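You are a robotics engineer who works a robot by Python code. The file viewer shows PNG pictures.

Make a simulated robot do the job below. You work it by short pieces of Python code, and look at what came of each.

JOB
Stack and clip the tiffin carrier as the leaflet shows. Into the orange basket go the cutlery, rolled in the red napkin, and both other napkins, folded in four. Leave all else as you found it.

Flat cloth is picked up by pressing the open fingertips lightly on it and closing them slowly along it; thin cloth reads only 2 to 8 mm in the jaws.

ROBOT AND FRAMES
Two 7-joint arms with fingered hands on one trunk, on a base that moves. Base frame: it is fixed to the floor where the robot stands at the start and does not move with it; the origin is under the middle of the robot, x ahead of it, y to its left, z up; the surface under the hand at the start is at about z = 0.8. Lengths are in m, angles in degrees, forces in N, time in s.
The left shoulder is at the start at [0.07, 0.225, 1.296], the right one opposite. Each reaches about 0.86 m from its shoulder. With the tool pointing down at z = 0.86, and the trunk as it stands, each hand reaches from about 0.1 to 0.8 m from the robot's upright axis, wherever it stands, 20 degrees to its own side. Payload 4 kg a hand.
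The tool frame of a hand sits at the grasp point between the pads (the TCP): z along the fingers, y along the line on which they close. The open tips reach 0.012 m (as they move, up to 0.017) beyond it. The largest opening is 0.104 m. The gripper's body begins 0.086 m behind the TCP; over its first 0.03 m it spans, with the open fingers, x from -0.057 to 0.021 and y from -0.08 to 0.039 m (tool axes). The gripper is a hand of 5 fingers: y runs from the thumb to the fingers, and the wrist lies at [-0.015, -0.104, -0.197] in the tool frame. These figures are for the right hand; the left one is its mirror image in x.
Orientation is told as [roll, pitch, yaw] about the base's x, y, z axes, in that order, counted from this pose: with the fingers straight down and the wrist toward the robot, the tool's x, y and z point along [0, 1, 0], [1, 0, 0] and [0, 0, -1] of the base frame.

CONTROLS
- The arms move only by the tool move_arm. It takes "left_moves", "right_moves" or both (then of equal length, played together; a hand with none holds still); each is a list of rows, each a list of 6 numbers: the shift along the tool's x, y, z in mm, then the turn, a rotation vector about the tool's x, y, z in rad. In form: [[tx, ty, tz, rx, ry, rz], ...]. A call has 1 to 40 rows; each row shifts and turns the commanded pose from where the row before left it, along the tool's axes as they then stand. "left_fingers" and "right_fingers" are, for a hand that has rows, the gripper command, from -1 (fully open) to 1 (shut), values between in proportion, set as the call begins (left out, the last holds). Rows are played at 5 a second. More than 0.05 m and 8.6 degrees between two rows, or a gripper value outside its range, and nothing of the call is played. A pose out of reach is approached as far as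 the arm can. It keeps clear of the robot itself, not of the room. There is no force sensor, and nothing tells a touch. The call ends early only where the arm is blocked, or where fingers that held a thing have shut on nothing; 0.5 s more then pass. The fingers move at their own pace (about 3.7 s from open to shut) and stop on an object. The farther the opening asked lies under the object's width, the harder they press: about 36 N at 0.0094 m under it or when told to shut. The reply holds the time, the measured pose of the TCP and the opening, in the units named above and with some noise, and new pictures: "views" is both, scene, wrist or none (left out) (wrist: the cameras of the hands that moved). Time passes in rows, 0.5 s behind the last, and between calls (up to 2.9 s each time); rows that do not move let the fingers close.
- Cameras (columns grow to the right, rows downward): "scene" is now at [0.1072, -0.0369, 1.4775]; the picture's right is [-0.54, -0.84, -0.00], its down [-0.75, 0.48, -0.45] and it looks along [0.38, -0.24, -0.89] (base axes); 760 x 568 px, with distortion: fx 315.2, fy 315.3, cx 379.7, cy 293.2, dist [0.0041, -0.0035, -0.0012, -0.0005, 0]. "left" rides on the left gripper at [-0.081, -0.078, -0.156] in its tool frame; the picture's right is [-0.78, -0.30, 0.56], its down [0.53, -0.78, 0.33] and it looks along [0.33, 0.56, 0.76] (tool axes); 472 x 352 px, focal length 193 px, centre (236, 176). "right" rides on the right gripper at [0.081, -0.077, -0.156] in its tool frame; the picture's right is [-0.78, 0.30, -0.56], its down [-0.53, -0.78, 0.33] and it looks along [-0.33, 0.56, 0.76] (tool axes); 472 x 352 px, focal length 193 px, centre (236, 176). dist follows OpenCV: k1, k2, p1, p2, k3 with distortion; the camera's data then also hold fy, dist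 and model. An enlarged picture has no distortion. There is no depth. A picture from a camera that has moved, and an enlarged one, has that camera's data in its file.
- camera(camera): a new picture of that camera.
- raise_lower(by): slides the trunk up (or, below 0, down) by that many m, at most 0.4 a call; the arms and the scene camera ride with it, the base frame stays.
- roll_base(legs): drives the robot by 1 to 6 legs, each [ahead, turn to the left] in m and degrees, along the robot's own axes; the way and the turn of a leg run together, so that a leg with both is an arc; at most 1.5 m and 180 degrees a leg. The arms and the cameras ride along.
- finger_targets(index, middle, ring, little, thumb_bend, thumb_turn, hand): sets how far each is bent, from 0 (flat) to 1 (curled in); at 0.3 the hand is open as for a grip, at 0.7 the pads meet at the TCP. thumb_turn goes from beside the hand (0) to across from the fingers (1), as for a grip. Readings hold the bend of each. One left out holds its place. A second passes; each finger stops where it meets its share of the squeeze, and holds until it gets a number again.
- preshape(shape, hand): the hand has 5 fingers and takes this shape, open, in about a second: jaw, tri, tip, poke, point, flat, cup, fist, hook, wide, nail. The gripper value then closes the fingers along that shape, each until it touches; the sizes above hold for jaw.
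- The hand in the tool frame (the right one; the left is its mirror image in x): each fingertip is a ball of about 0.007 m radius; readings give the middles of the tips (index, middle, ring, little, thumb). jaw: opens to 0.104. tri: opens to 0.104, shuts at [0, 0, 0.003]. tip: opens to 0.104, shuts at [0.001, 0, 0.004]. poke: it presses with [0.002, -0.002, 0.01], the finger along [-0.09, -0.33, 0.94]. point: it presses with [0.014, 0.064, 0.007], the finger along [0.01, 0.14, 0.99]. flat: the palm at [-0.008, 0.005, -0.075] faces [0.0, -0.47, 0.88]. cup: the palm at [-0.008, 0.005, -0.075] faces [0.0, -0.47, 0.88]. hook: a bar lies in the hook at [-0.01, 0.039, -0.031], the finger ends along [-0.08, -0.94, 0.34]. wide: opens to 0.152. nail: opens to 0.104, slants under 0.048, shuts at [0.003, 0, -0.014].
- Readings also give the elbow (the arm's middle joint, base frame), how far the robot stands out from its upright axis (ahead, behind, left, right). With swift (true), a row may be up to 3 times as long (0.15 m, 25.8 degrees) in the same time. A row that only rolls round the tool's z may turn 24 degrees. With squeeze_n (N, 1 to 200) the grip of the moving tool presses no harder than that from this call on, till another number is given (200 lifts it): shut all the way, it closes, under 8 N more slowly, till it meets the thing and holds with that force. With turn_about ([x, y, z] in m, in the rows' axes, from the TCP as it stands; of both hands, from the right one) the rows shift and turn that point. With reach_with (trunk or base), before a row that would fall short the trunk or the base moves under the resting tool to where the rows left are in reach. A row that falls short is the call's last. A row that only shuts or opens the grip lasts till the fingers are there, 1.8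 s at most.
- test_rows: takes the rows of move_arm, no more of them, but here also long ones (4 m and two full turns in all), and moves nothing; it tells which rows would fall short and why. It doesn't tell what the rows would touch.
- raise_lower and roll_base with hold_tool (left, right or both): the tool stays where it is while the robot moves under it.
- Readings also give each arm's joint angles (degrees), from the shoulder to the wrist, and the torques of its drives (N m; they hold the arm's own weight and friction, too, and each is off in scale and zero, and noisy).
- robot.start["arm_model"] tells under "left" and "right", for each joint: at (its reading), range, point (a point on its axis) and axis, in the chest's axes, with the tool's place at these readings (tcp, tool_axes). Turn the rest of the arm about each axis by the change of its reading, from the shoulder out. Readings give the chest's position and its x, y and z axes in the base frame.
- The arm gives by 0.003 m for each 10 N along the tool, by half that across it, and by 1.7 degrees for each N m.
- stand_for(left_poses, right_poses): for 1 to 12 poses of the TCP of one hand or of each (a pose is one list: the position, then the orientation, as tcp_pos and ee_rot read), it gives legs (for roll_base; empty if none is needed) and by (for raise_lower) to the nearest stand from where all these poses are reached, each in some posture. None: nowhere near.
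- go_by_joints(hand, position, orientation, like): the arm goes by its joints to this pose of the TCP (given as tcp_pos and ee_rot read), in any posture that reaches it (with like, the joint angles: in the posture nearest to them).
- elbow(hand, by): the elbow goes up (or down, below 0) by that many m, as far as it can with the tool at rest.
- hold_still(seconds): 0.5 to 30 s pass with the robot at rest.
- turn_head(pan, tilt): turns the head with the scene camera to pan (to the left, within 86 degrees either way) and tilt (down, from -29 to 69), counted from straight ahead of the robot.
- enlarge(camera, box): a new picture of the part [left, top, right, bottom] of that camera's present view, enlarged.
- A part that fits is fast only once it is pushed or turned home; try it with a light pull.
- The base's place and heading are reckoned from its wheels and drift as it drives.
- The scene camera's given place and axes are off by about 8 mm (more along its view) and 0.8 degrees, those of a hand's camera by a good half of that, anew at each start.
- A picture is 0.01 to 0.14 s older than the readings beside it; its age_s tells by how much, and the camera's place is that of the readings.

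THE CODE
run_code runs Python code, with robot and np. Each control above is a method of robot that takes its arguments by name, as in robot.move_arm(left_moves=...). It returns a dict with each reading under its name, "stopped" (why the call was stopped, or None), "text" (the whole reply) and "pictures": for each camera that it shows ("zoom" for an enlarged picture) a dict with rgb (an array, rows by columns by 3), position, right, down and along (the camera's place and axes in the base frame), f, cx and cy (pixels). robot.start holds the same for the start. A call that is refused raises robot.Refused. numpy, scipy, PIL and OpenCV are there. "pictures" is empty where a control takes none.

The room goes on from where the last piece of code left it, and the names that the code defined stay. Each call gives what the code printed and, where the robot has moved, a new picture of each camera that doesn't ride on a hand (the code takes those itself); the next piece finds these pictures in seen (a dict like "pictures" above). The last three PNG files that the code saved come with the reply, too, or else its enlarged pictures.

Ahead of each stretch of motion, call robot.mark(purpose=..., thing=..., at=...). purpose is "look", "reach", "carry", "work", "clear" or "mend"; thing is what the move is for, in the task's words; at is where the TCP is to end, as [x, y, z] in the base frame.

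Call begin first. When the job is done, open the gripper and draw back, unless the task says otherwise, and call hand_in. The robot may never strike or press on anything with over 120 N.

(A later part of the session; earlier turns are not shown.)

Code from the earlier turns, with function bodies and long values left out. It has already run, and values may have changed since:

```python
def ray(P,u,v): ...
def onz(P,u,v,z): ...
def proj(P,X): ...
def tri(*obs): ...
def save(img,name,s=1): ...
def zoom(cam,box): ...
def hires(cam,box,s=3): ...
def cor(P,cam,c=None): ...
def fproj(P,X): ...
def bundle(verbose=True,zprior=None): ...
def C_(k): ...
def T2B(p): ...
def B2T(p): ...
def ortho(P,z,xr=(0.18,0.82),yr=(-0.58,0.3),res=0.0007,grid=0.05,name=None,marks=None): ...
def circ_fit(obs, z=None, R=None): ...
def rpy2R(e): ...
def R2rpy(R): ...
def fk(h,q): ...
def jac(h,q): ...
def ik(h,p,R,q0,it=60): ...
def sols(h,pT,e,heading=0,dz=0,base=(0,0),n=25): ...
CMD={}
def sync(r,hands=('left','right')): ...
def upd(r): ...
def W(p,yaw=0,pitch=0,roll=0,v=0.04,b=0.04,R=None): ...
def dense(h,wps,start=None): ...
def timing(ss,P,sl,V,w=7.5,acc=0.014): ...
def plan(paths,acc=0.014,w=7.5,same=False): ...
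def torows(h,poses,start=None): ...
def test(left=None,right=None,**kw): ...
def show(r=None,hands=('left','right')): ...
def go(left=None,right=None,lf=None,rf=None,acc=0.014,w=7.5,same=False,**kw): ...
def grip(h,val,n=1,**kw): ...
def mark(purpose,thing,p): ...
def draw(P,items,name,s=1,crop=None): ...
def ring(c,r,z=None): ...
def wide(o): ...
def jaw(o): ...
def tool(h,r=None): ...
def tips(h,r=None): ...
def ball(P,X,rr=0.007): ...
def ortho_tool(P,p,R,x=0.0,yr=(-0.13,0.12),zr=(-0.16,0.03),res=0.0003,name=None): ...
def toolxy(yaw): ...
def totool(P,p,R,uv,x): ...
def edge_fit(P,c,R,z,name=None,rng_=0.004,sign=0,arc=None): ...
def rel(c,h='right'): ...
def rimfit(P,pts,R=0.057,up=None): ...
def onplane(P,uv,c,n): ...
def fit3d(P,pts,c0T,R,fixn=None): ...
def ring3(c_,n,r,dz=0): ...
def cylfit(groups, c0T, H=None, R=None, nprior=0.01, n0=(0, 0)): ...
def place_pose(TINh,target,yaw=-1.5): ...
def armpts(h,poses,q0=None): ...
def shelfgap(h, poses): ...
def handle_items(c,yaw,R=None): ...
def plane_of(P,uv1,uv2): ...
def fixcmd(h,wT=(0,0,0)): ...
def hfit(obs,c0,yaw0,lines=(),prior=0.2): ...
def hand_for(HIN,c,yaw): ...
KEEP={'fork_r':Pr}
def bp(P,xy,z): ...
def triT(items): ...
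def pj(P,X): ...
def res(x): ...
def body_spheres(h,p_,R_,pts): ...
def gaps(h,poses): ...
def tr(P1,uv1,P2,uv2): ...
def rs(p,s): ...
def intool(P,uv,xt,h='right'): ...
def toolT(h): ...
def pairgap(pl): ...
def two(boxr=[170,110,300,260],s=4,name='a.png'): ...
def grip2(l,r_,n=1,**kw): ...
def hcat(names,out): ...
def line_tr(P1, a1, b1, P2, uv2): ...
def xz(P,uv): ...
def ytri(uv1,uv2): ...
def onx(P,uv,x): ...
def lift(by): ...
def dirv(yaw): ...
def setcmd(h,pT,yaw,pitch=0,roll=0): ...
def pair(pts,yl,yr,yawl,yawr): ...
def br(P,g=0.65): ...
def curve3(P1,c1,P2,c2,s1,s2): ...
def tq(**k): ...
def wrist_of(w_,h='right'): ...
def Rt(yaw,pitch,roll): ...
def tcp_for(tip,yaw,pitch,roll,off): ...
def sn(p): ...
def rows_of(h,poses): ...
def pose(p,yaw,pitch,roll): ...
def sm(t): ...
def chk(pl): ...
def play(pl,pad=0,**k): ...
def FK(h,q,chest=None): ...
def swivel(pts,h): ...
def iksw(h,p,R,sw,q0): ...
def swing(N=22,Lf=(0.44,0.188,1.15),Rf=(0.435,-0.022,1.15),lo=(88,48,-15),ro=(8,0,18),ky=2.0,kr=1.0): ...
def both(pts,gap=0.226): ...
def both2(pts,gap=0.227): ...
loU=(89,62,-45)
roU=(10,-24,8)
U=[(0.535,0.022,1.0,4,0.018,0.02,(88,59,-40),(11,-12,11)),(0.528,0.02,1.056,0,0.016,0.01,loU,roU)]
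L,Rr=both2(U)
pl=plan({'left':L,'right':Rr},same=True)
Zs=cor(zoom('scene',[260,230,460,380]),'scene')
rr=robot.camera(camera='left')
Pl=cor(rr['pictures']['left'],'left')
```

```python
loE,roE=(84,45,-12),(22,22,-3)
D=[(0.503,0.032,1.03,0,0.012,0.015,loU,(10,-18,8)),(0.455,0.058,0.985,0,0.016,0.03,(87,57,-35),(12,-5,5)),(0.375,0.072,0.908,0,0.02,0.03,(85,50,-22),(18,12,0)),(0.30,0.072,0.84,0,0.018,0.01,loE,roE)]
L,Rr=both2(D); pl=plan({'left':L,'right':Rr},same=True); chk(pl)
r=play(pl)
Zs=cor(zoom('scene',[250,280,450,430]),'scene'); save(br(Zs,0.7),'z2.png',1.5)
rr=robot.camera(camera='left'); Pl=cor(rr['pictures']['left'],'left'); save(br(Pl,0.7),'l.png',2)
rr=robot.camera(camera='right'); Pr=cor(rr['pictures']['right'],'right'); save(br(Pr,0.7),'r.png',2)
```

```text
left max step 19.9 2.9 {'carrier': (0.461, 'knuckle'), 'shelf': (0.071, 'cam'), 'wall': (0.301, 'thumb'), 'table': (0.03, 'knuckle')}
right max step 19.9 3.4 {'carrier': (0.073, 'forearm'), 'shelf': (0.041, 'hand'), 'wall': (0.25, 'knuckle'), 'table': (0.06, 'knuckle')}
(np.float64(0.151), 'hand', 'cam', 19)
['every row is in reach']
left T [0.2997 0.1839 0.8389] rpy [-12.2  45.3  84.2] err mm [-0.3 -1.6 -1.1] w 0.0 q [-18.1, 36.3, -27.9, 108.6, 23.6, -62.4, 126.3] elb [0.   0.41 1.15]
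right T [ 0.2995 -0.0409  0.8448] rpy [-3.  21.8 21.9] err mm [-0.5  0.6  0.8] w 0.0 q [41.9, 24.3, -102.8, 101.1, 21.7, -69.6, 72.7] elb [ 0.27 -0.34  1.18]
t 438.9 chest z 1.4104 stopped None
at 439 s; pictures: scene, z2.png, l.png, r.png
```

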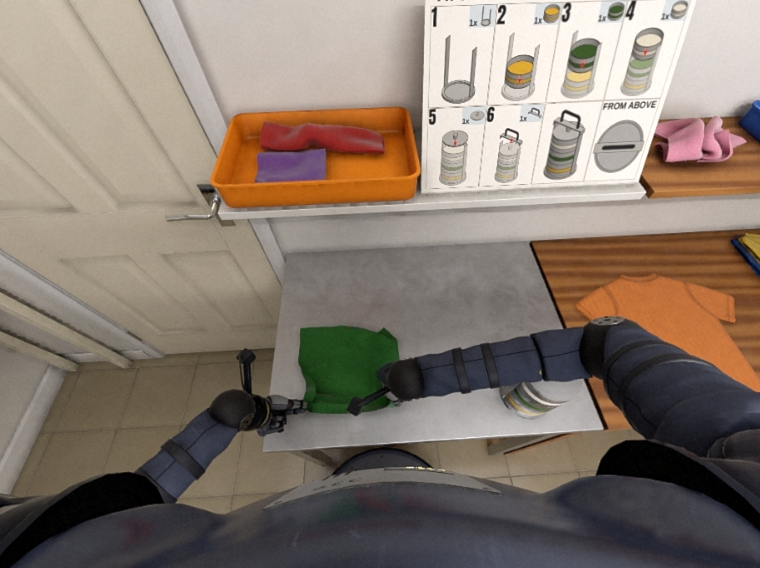

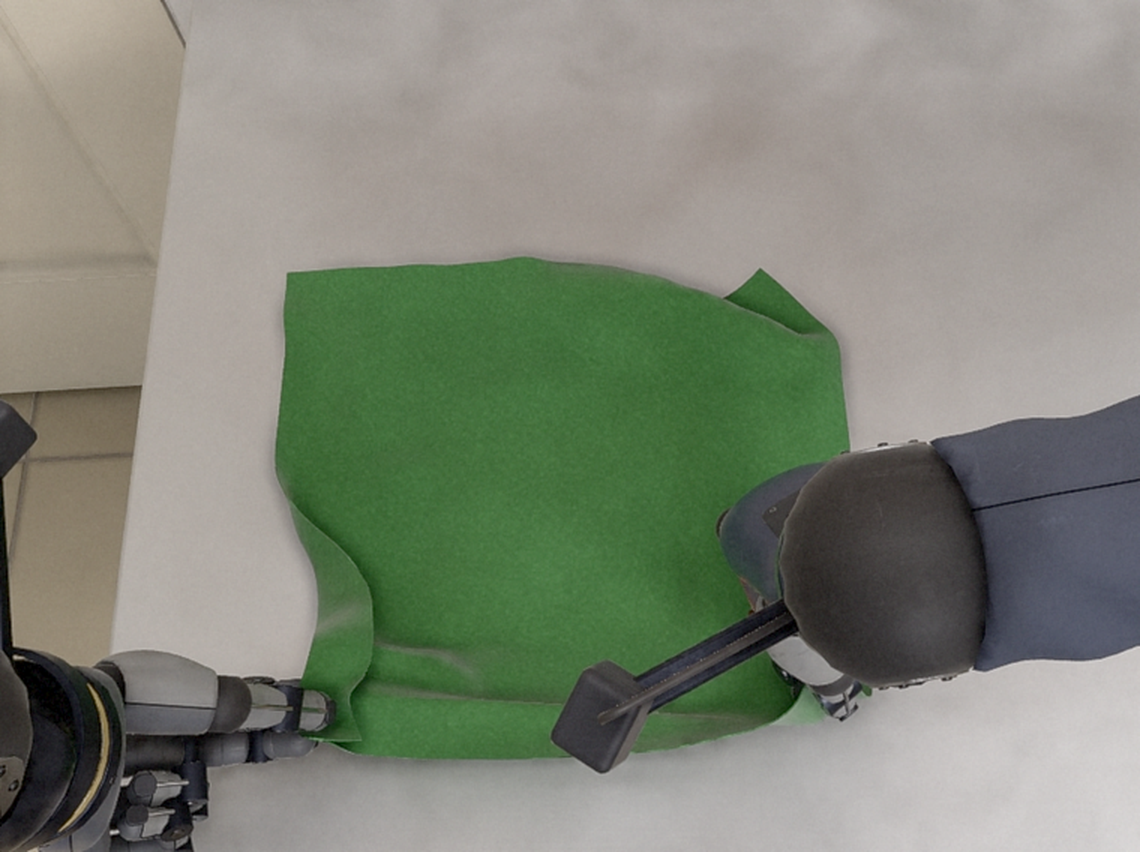

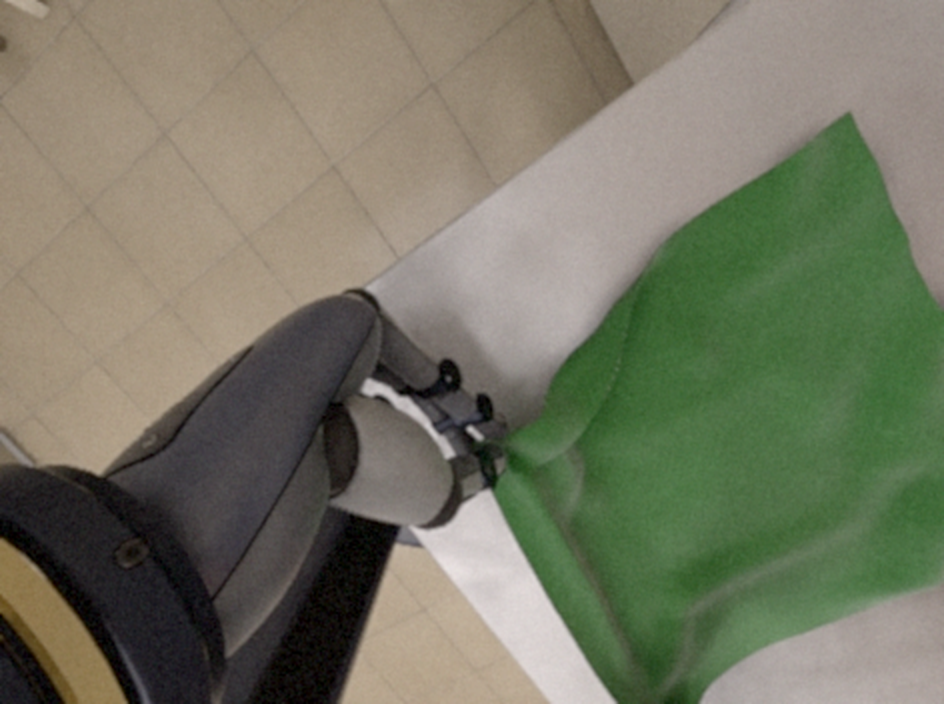

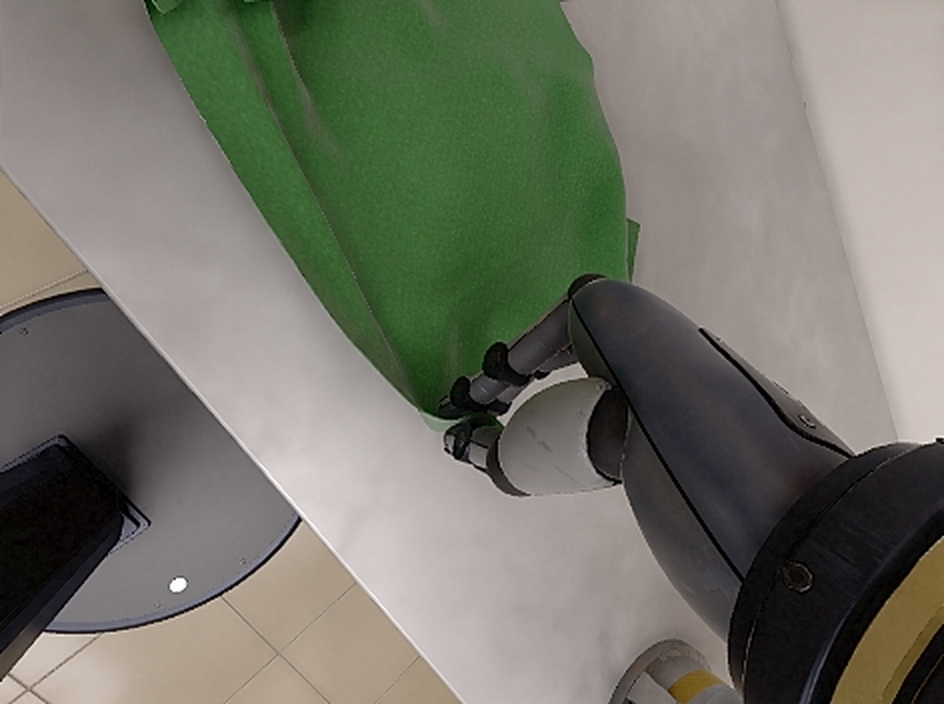

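```python
mark('clear','green napkin',(0.305,0.225,0.86))
pp=[W((0.30,0.187,0.836),84,42,-10,v=0.0015,b=0.001),W((0.302,0.215,0.838),80,36,-8,v=0.01,b=0.01),W((0.31,0.228,0.875),65,20,-5,v=0.018)]
pl=plan({'left':pp}); chk(pl)
r=play(pl,left_fingers=jaw(0.025))
Zs=cor(zoom('scene',[280,310,440,430]),'scene'); save(br(Zs,0.7),'z2.png',1.5)
rr=robot.camera(camera='left'); Pl=cor(rr['pictures']['left'],'left'); save(br(Pl,0.7),'l.png',2)
```

```text
left max step 12.5 7.2 {'carrier': (0.468, 'cam'), 'shelf': (0.214, 'cam'), 'wall': (0.419, 'cam'), 'table': (0.03, 'knuckle')}
['every row is in reach']
left T [0.3096 0.2269 0.8741] rpy [-4.9 20.1 65.3] err mm [-0.4 -1.1 -0.9] w 0.0238 q [-7.7, 40.4, -39.4, 116.1, 7.1, -85.7, 116.2] elb [0.05 0.43 1.15]
t 441.5 chest z 1.4103 stopped None
at 441 s; pictures: scene, z2.png, l.png
```

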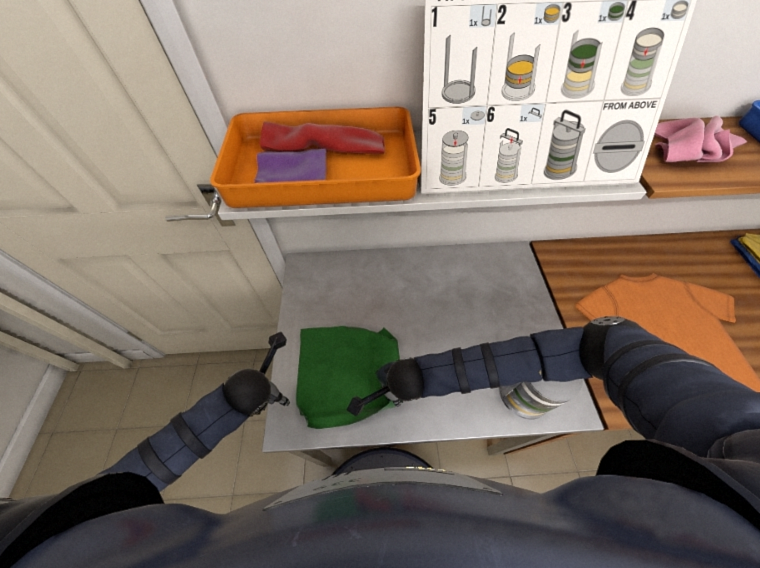

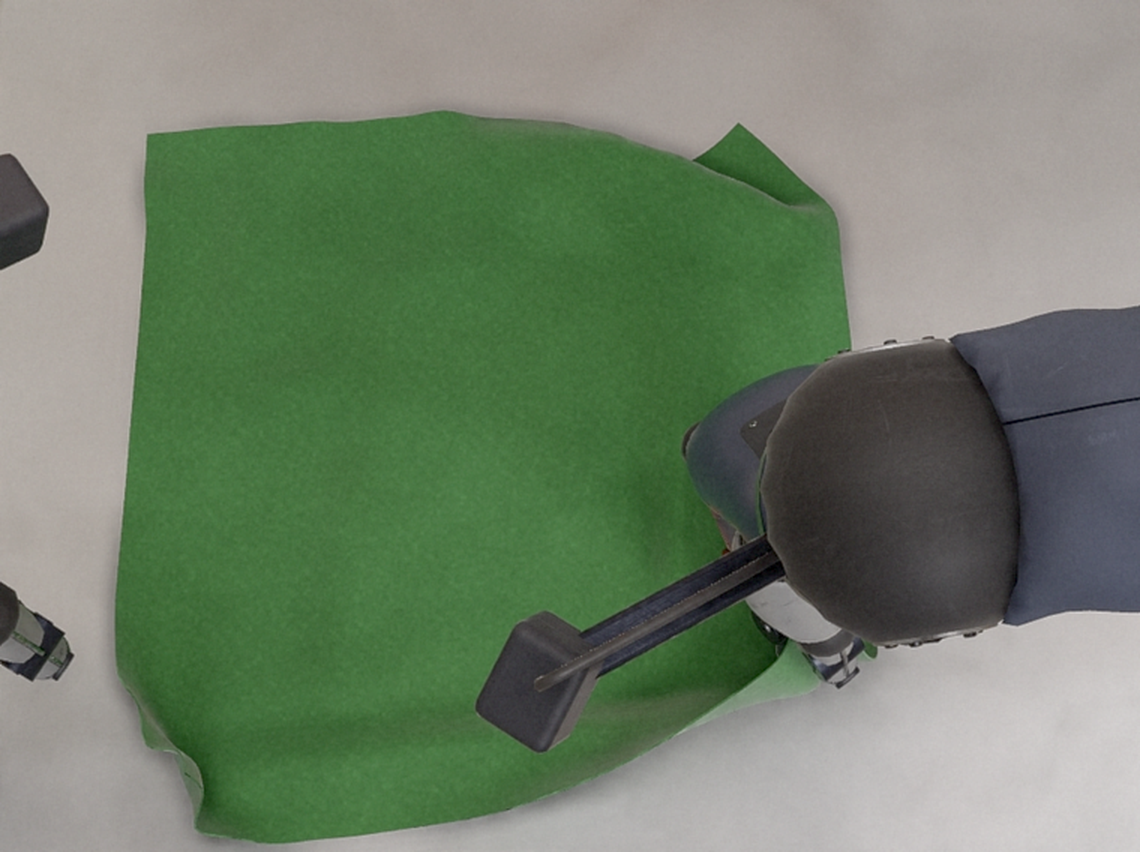

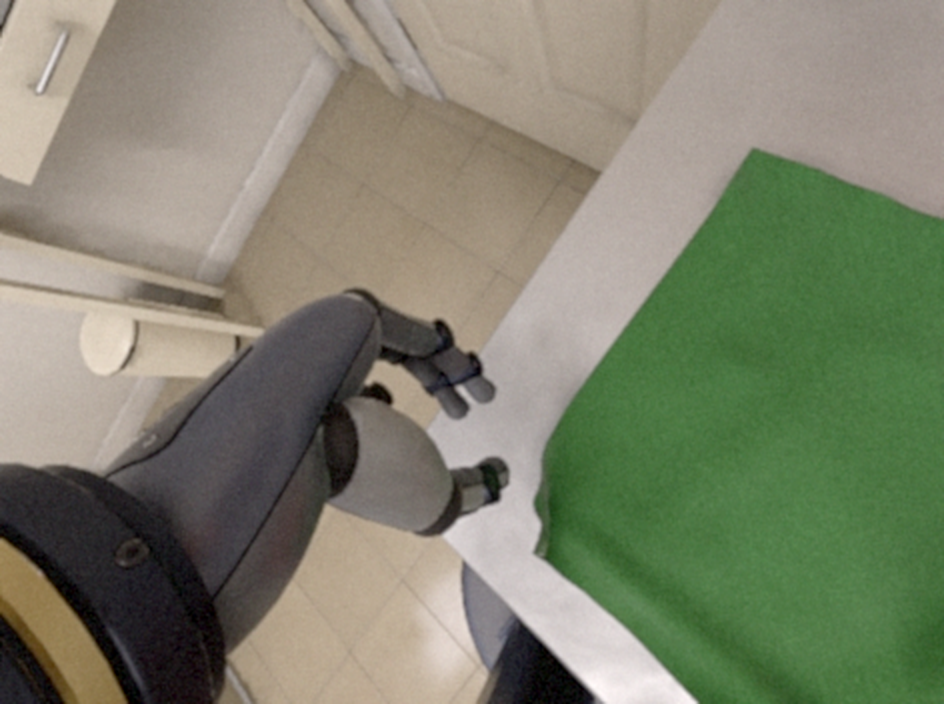

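```python
Zs2=cor(zoom('scene',[285,390,341,432]),'scene'); save(br(Zs2,0.55),'z2.png',1.2)
Zl=cor(zoom('left',[245,210,325,290]),'left'); save(br(Zl,0.55),'z.png',2)
ortho(dict(Zs,rgb=br(Zs,0.7)),0.801,xr=(0.24,0.58),yr=(-0.10,0.24),res=0.00035,grid=0.02,name='o1.png')
KEEP['Zs_sp']=Zs; KEEP['Zs_g1']=Zs2; KEEP['Zl_g1']=Zl
```

```text
at 441 s; pictures: z2.png, z.png, o1.png
```

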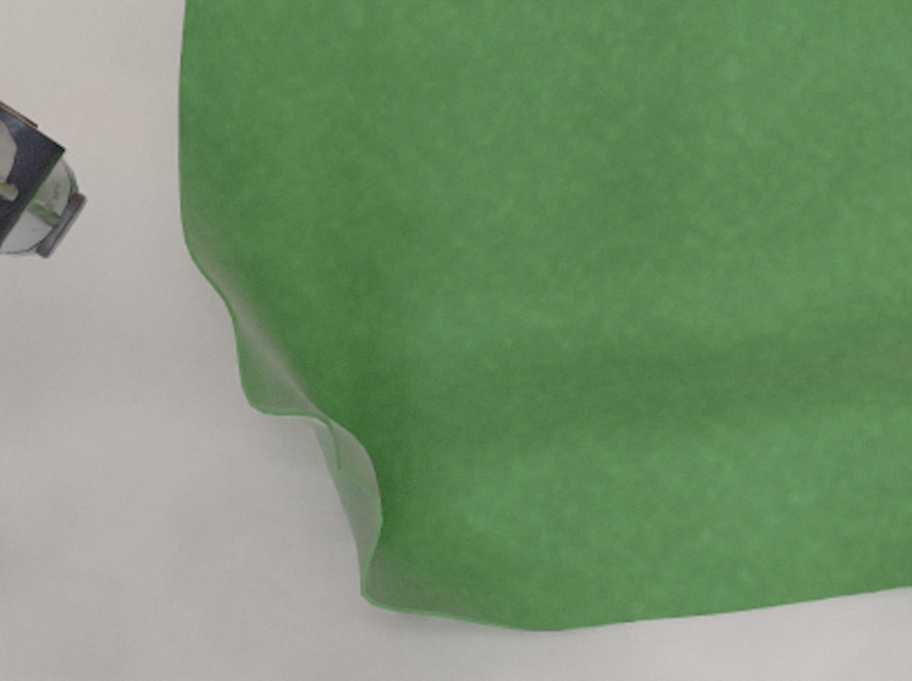

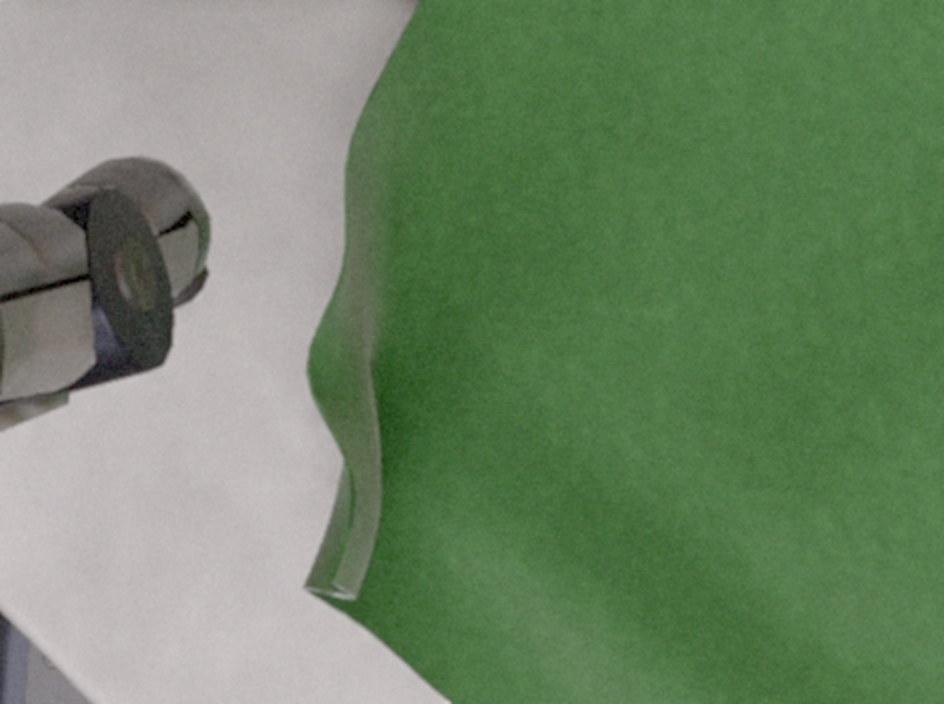

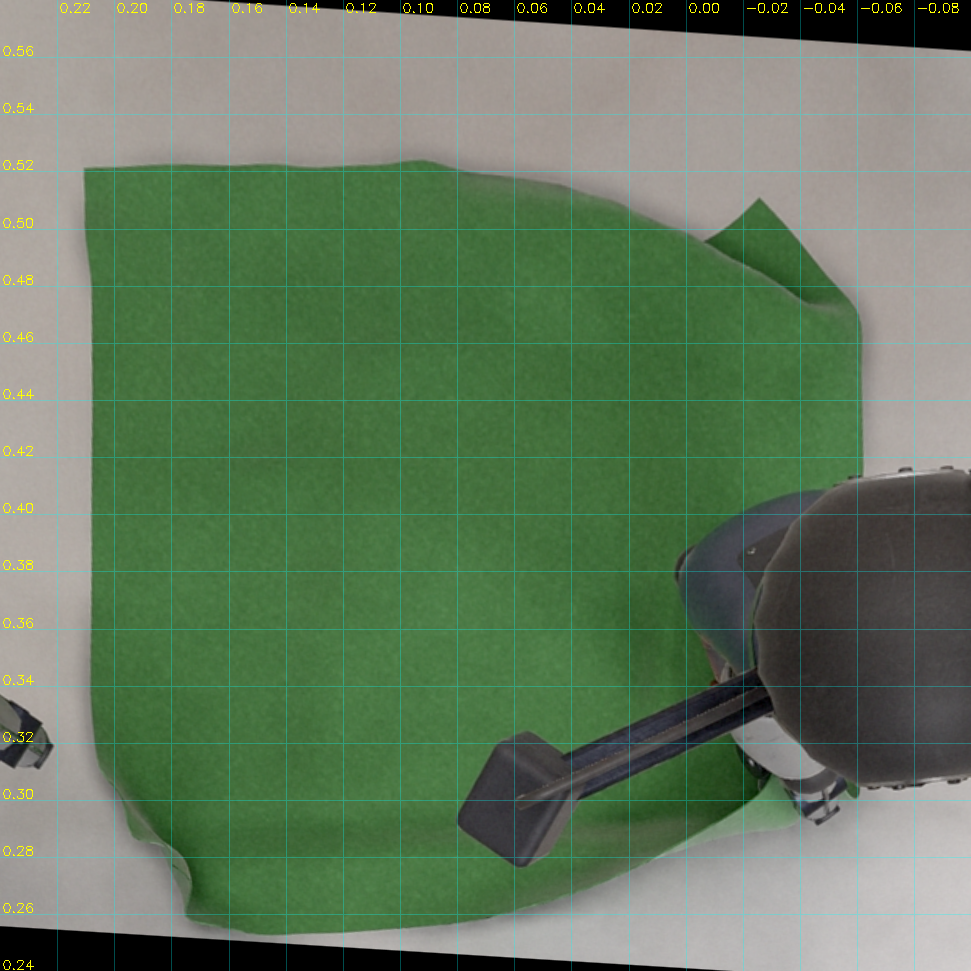

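```python
th=np.array([0.478,0.060,0.0]); yw=-71.8; o0=0.075
def tcp_thumb(th,yaw,o,z): 
    f=np.array([np.cos(np.radians(yaw)),np.sin(np.radians(yaw)),0]); p=th+f*(o/2+0.0075); p[2]=z; return p
pa=tcp_thumb(th,yw,o0,0.835); pb=tcp_thumb(th,yw,o0,0.8115); pc=tcp_thumb(th,yw+6,0.104,0.8115)
print(pa,pc)
pp=[W((0.41,0.17,0.90),-5,5,0,v=0.035,b=0.05),W(pa+np.array([-0.005,0.01,0.025]),yw+4,0,0,v=0.03,b=0.02),W(pa,yw,0,0,v=0.015)]
pl=plan({'left':pp},w=8.2); print(len(pl['left'])); chk(pl)
print(pairgap({'left':pl['left'],'right':[CMD['right']]*len(pl['left'])}))
pl2=plan({'left':pp+[W(pb,yw,0,0,v=0.01),W(pc,yw+6,0,0,v=0.005)]},w=8.2); chk(pl2)
```

```text
[0.4921 0.0173 0.835 ] [0.5024 0.0057 0.8115]
21
left max step 21.2 8.0 {'carrier': (0.317, 'knuckle'), 'shelf': (0.121, 'forearm'), 'wall': (0.251, 'knuckle'), 'table': (0.068, 'knuckle')}
['every row is in reach']
(np.float64(0.056), 'cam', 'cam', 13)
left max step 21.1 8.0 {'carrier': (0.315, 'knuckle'), 'shelf': (0.121, 'forearm'), 'wall': (0.239, 'knuckle'), 'table': (0.044, 'knuckle')}
['every row is in reach']
at 441 s; pictures: scene
```

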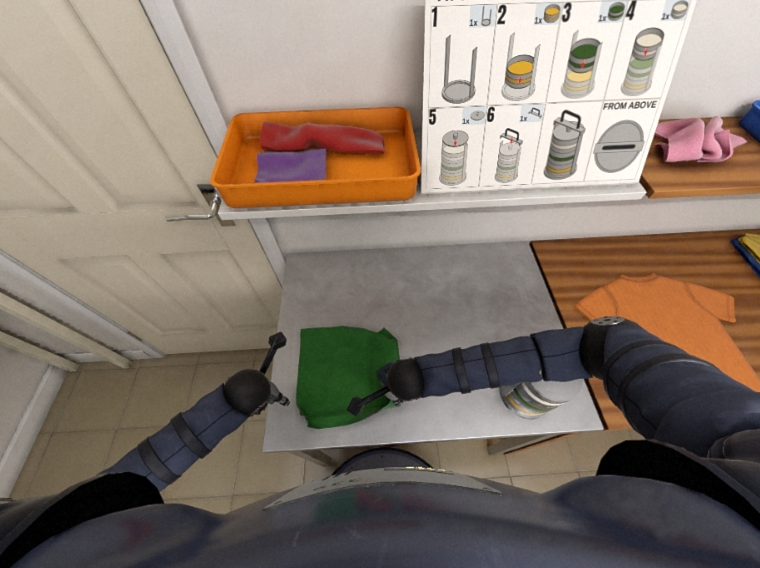

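```python
pp=[W((0.44,0.185,0.895),-5,5,0,v=0.035,b=0.05),W(pa+np.array([0.0,0.012,0.022]),yw+4,0,0,v=0.03,b=0.02),W(pa,yw,0,0,v=0.015)]
pl=plan({'left':pp},w=8.2); chk(pl); print(pairgap({'left':pl['left'],'right':[CMD['right']]*len(pl['left'])}))
mark('reach','green napkin',pb)
r=play(pl,left_fingers=jaw(o0))
print([np.round(B2T(t),4) for t in tips('left')])
Zl=cor(zoom('left',[190,130,350,290]),'left'); save(br(Zl,0.7),'z.png',2)
ortho(Zl,0.801,xr=(0.44,0.56),yr=(-0.08,0.10),res=0.0002,grid=0.01,name='o1.png')
```

```text
left max step 21.3 7.9 {'carrier': (0.317, 'knuckle'), 'shelf': (0.12, 'forearm'), 'wall': (0.25, 'knuckle'), 'table': (0.068, 'knuckle')}
['every row is in reach']
(np.float64(0.069), 'cam', 'hand', 20)
left T [0.4929 0.0162 0.8343] rpy [  0.    0.  -71.4] err mm [ 0.8 -1.  -0.7] w 0.0775 q [48.1, 20.8, -92.4, 64.8, 82.8, -25.8, -36.3] elb [0.31 0.32 1.2 ]
t 446.0 chest z 1.4095 stopped None
[array([ 0.4986, -0.0294,  0.8307]), array([ 0.5161, -0.024 ,  0.8301]), array([0.514 , 0.0306, 0.89  ]), array([0.5243, 0.0351, 0.8966]), array([0.4789, 0.0601, 0.8314])]
at 446 s; pictures: scene, z.png, o1.png
```

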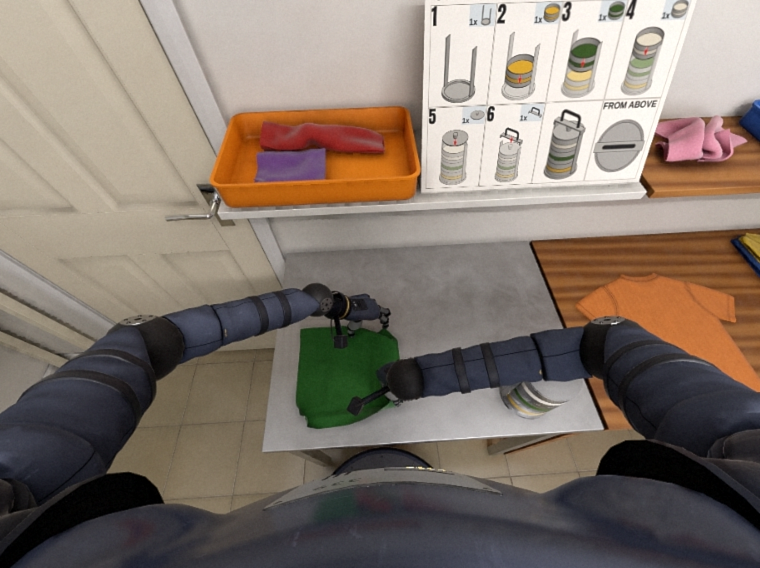

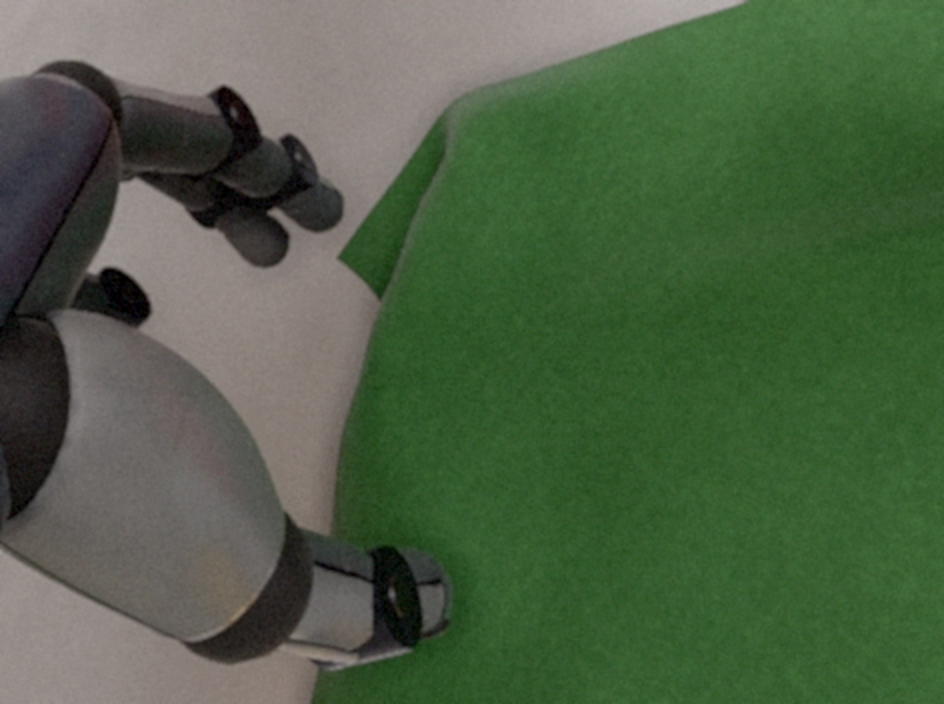

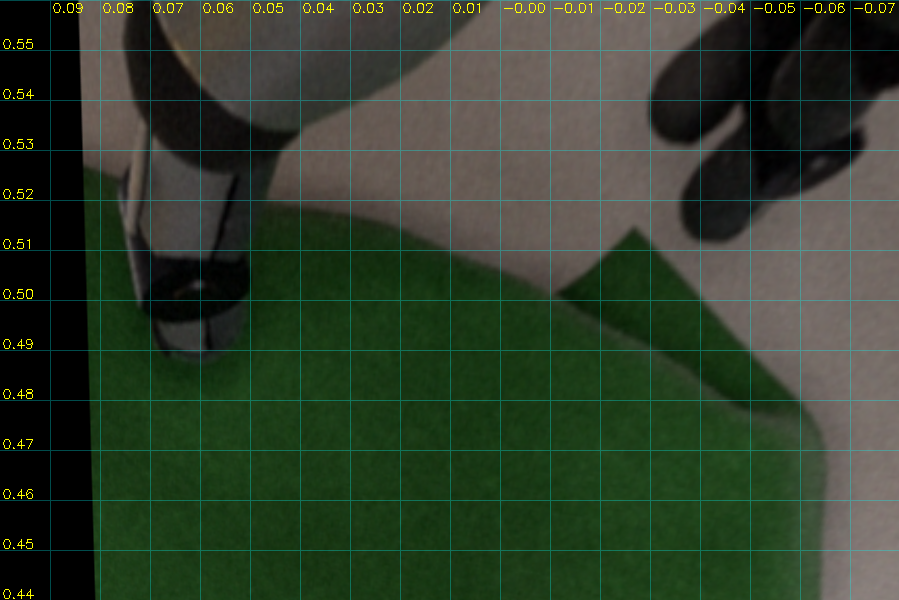

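```python
d=np.array([0.0022,0.0025,0]); pb2=pb+d; pb2[2]=0.8117
pc2=tcp_thumb(th+d,yw+7,0.1025,0.8117)+np.array([0,0,0])
mark('work','green napkin',pc2)
r=go(left=[W(pb2,yw,0,0,v=0.008)])
print([np.round(B2T(t),4) for t in tips('left')])
r=go(left=[W(pc2,yw+7,0,0,v=0.0029)],lf=-1,pad=1)
print([np.round(B2T(t),4) for t in tips('left')])
Zl=cor(zoom('left',[180,110,360,290]),'left'); save(br(Zl,0.7),'z.png',2)
Zs=cor(zoom('scene',[330,300,430,375]),'scene'); save(br(Zs,0.7),'z2.png',1.2)
```

```text
Traceback (most recent call last):
  File "code262", line 4, in <module>
    r=go(left=[W(pb2,yw,0,0,v=0.008)])
  File "code14", line 82, in go
    return play(plan({h:x for h,x in (('left',left),('right',right)) if x},acc,w,same),lf,rf,**kw)
TypeError: play() takes from 1 to 2 positional arguments but 3 were given
at 446 s; pictures: none, as the robot has not moved
```

```python
def play(pl,lf=None,rf=None,pad=0,pre=0,**k):
    n=max(len(v) for v in pl.values())
    kw={h+'_moves':[[0]*6]*pre+rows_of(h,pl[h])+[[0]*6]*(pad+n-len(pl[h])) for h in pl}
    if lf is not None: kw['left_fingers']=lf
    if rf is not None: kw['right_fingers']=rf
    r=robot.move_arm(**kw,**k)
    for h in pl: CMD[h]=pl[h][-1]
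    upd(r); show(r,tuple(pl.keys())); return r
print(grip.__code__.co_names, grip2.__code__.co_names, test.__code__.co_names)
print(tq(left=[W(pb2,yw,0,0,v=0.008),W(pc2,yw+7,0,0,v=0.0029)]))
r=go(left=[W(pb2,yw,0,0,v=0.008)])
print([np.round(B2T(t),4) for t in tips('left')])
r=go(left=[W(pc2,yw+7,0,0,v=0.0029)],lf=-1,pad=1)
print([np.round(B2T(t),4) for t in tips('left')])
Zl=cor(zoom('left',[180,110,360,290]),'left'); save(br(Zl,0.7),'z.png',2)
Zs=cor(zoom('scene',[330,300,430,375]),'scene'); save(br(Zs,0.7),'z2.png',1.2)
```

```text
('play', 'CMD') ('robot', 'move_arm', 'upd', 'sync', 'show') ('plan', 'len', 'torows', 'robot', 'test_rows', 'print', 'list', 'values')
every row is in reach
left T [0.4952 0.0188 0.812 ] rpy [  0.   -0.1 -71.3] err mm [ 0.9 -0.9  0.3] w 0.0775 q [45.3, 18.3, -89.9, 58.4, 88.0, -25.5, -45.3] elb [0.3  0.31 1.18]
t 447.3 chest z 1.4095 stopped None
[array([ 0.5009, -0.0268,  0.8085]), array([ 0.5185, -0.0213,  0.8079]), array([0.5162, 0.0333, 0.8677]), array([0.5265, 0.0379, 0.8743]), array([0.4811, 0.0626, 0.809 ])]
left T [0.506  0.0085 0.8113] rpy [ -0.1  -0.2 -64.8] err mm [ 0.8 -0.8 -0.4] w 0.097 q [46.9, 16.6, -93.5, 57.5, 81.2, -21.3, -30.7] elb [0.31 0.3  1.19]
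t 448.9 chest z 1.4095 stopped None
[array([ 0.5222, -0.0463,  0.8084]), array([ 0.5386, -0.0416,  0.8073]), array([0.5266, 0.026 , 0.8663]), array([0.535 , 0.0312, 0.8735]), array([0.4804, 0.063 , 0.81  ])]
at 451 s; pictures: scene, z.png, z2.png
```

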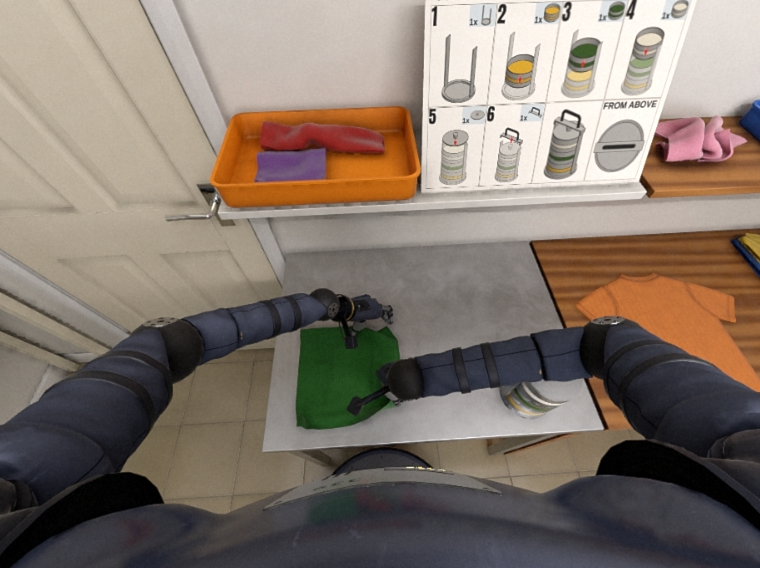

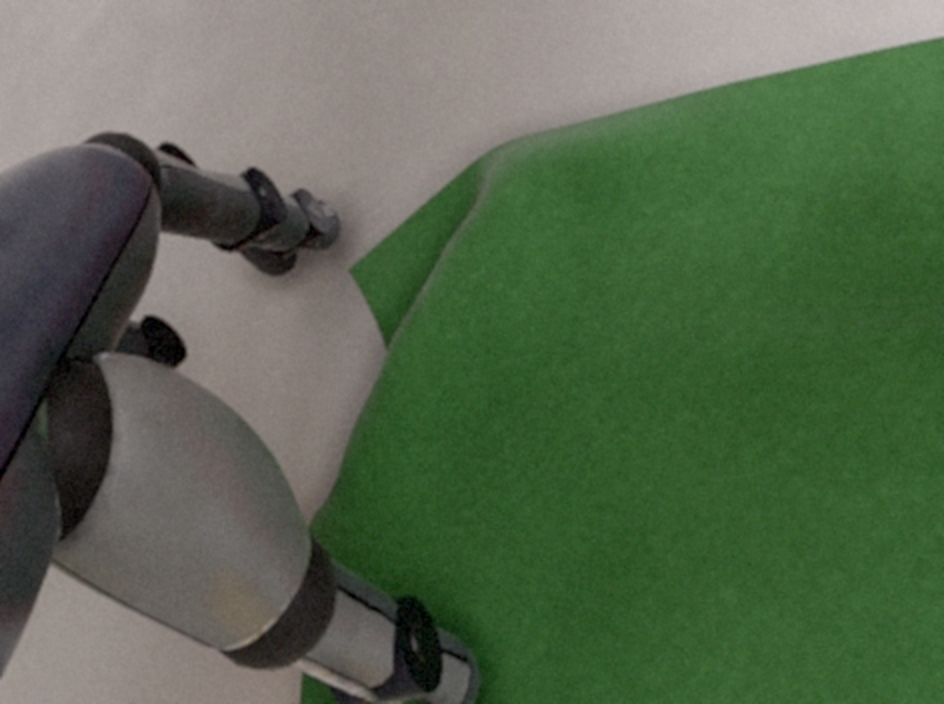

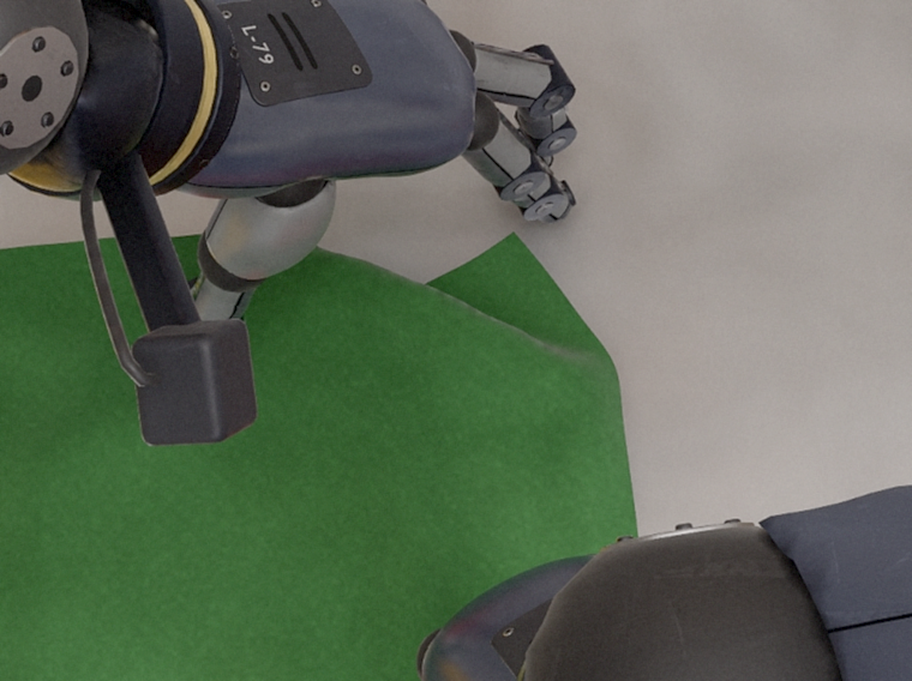

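```python
ortho(Zl,0.801,xr=(0.44,0.56),yr=(-0.08,0.10),res=0.0002,grid=0.01,name='o1.png')
Zs2=cor(zoom('scene',[280,380,360,440]),'scene'); save(br(Zs2,0.6),'z2.png',1.2)
```

```text
at 453 s; pictures: o1.png, z2.png
```

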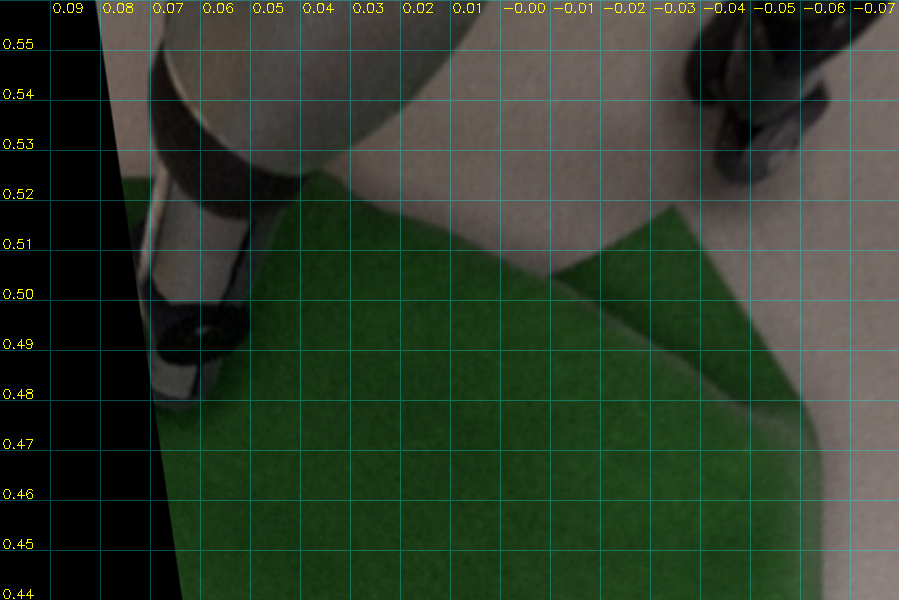

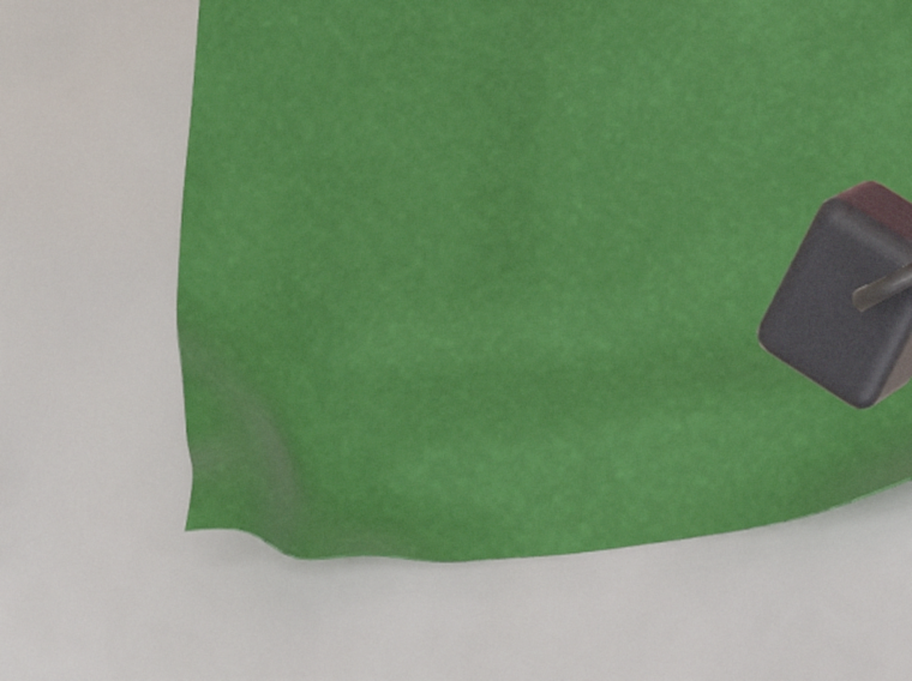

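```python
th=np.array([0.478,0.045,0.0]); yw=-67.5; o0=0.068; rl=6
pa=tcp_thumb(th,yw,o0,0.823); pb=tcp_thumb(th,yw,o0,0.8115); pc=tcp_thumb(th,yw+1.5,0.096,0.8112)
cur=B2T(CMD['left'][0])
r=go(left=[W(cur+np.array([0,0,0.012]),-65,0,2,v=0.008,b=0.005)])
r=go(left=[W(pa,yw,-1,rl,v=0.003)],lf=jaw(o0),pad=1)
T=[B2T(t) for t in tips('left')]; print(np.round(T,4))
```

```text
left T [0.5053 0.0086 0.823 ] rpy [  2.   -0.3 -64.8] err mm [ 0.1 -0.7 -0.7] w 0.097 q [48.0, 18.4, -94.8, 62.5, 70.5, -20.8, -19.5] elb [0.31 0.31 1.2 ]
t 455.3 chest z 1.4095 stopped None
left T [0.4947 0.0066 0.8228] rpy [  5.9  -1.4 -67.3] err mm [ 0.8 -0.1 -0.2] w 0.0625 q [45.9, 20.1, -93.6, 67.0, 57.2, -20.1, -12.4] elb [0.3  0.32 1.19]
t 457.0 chest z 1.4095 stopped None
[[ 0.5035 -0.0326  0.8195]
 [ 0.5182 -0.0254  0.8206]
 [ 0.5087  0.0222  0.8811]
 [ 0.5189  0.0274  0.8882]
 [ 0.4811  0.0414  0.8192]]
at 457 s; pictures: scene
```

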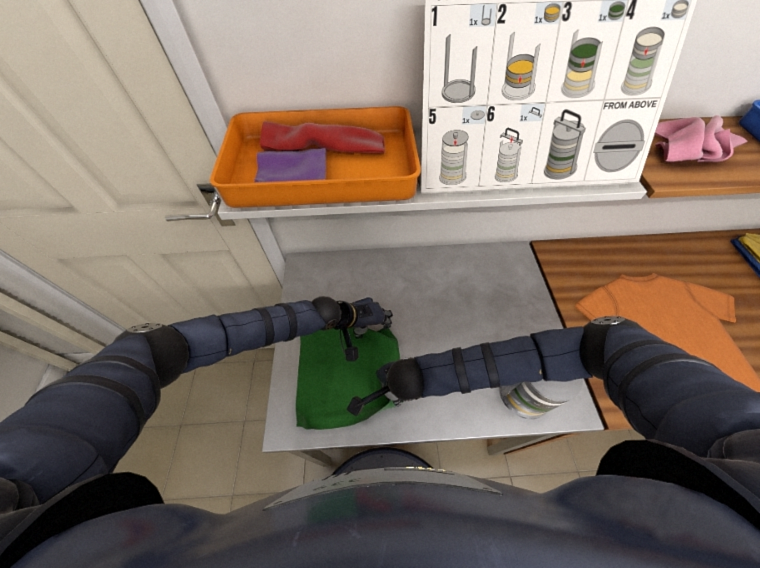

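```python
pb=pa.copy(); pb[2]=0.8112
f=np.array([np.cos(np.radians(-66)),np.sin(np.radians(-66)),0])
pc=pb+0.0155*f; pc[2]=0.8107
r=go(left=[W(pb,yw,0,rl,v=0.006)])
print(np.round([B2T(t) for t in tips('left')],4))
r=go(left=[W(pc,yw+0.5,-0.3,rl,v=0.0029)],lf=jaw(0.096),pad=1)
print(np.round([B2T(t) for t in tips('left')],4))
Zl=cor(zoom('left',[180,110,360,290]),'left'); save(br(Zl,0.7),'z.png',2)
Zs=cor(zoom('scene',[330,300,430,375]),'scene'); save(br(Zs,0.7),'z2.png',1.2)
```

```text
left T [0.4944 0.0057 0.8119] rpy [  5.9  -0.5 -67.3] err mm [ 0.5 -1.   0.7] w 0.066 q [45.7, 18.4, -94.6, 63.9, 59.2, -19.5, -14.2] elb [0.3  0.31 1.19]
t 458.1 chest z 1.4095 stopped None
[[ 0.5041 -0.0351  0.8072]
 [ 0.5185 -0.028   0.8091]
 [ 0.5091  0.0192  0.8697]
 [ 0.5188  0.0255  0.8762]
 [ 0.4784  0.0443  0.8091]]
left T [ 0.501  -0.0097  0.8125] rpy [  5.8  -0.8 -66.8] err mm [ 0.8 -2.2  1.8] w 0.0935 q [45.9, 15.7, -94.2, 61.1, 59.7, -19.7, -14.2] elb [0.3  0.29 1.18]
t 460.0 chest z 1.4096 stopped None
[[ 0.5129 -0.058   0.8068]
 [ 0.5294 -0.0519  0.8102]
 [ 0.516   0.0048  0.8709]
 [ 0.5243  0.0104  0.8785]
 [ 0.4816  0.0359  0.8084]]
at 460 s; pictures: scene, z.png, z2.png
```

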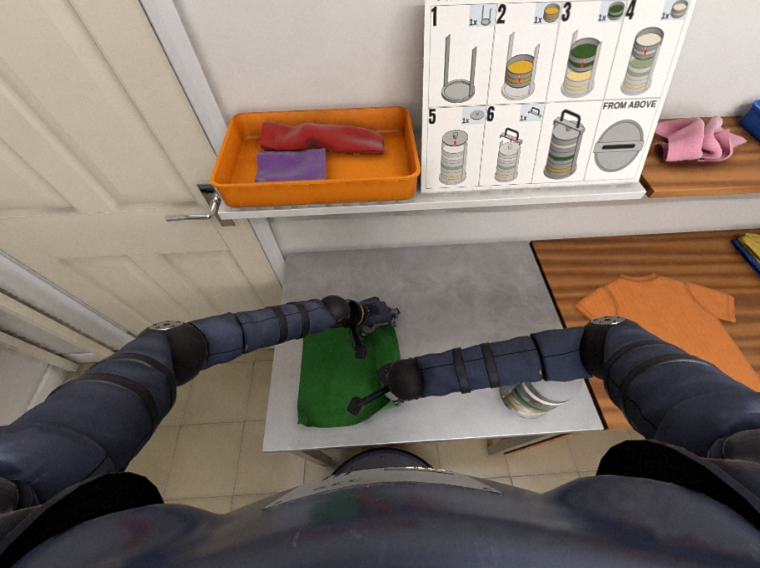

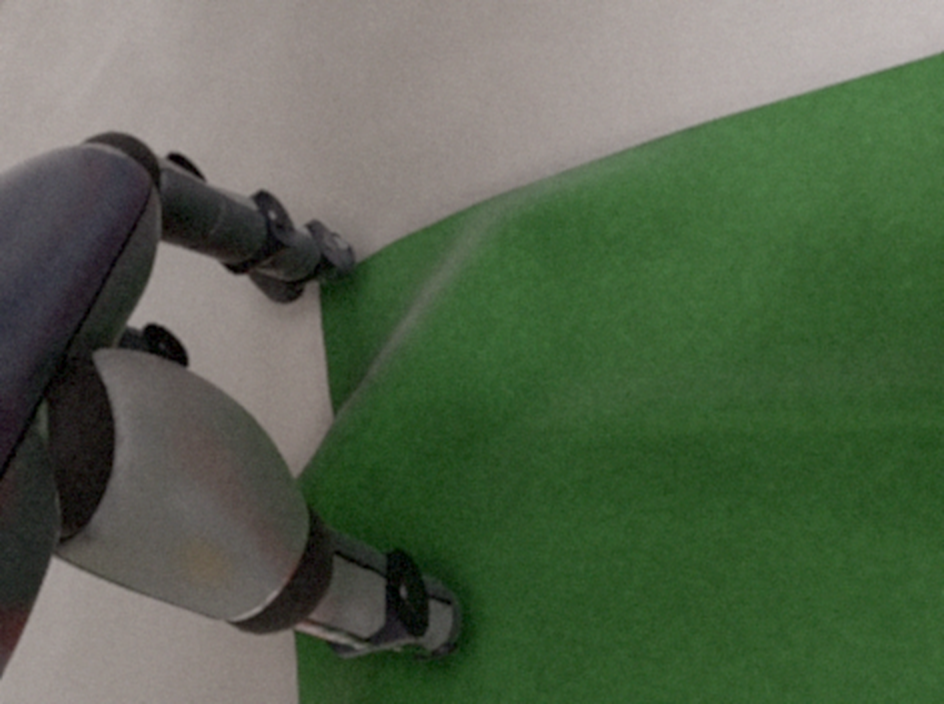

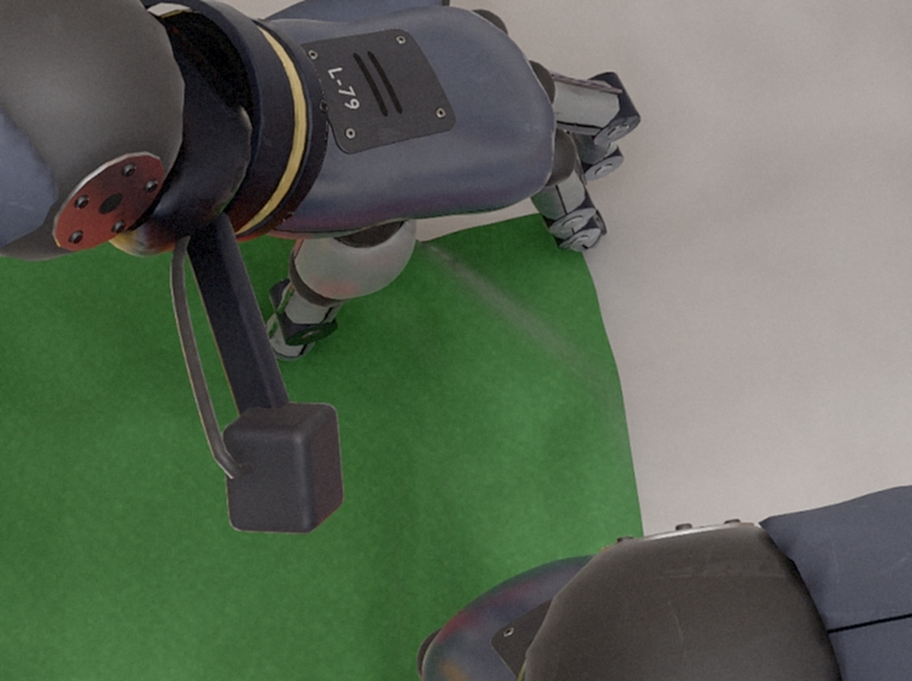

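```python
Zs=cor(zoom('scene',[280,310,440,430]),'scene'); KEEP['Zs_sp2']=Zs
ortho(dict(Zs,rgb=br(Zs,0.7)),0.801,xr=(0.24,0.58),yr=(-0.10,0.24),res=0.00035,grid=0.02,name='o1.png')
Zs2=cor(zoom('scene',[280,385,360,445]),'scene'); save(br(Zs2,0.6),'z2.png',1.2)
ortho(dict(Zs2,rgb=br(Zs2,0.6)),0.803,xr=(0.22,0.34),yr=(0.10,0.24),res=0.00015,grid=0.01,name='o2.png')
```

```text
at 460 s; pictures: o1.png, z2.png, o2.png
```

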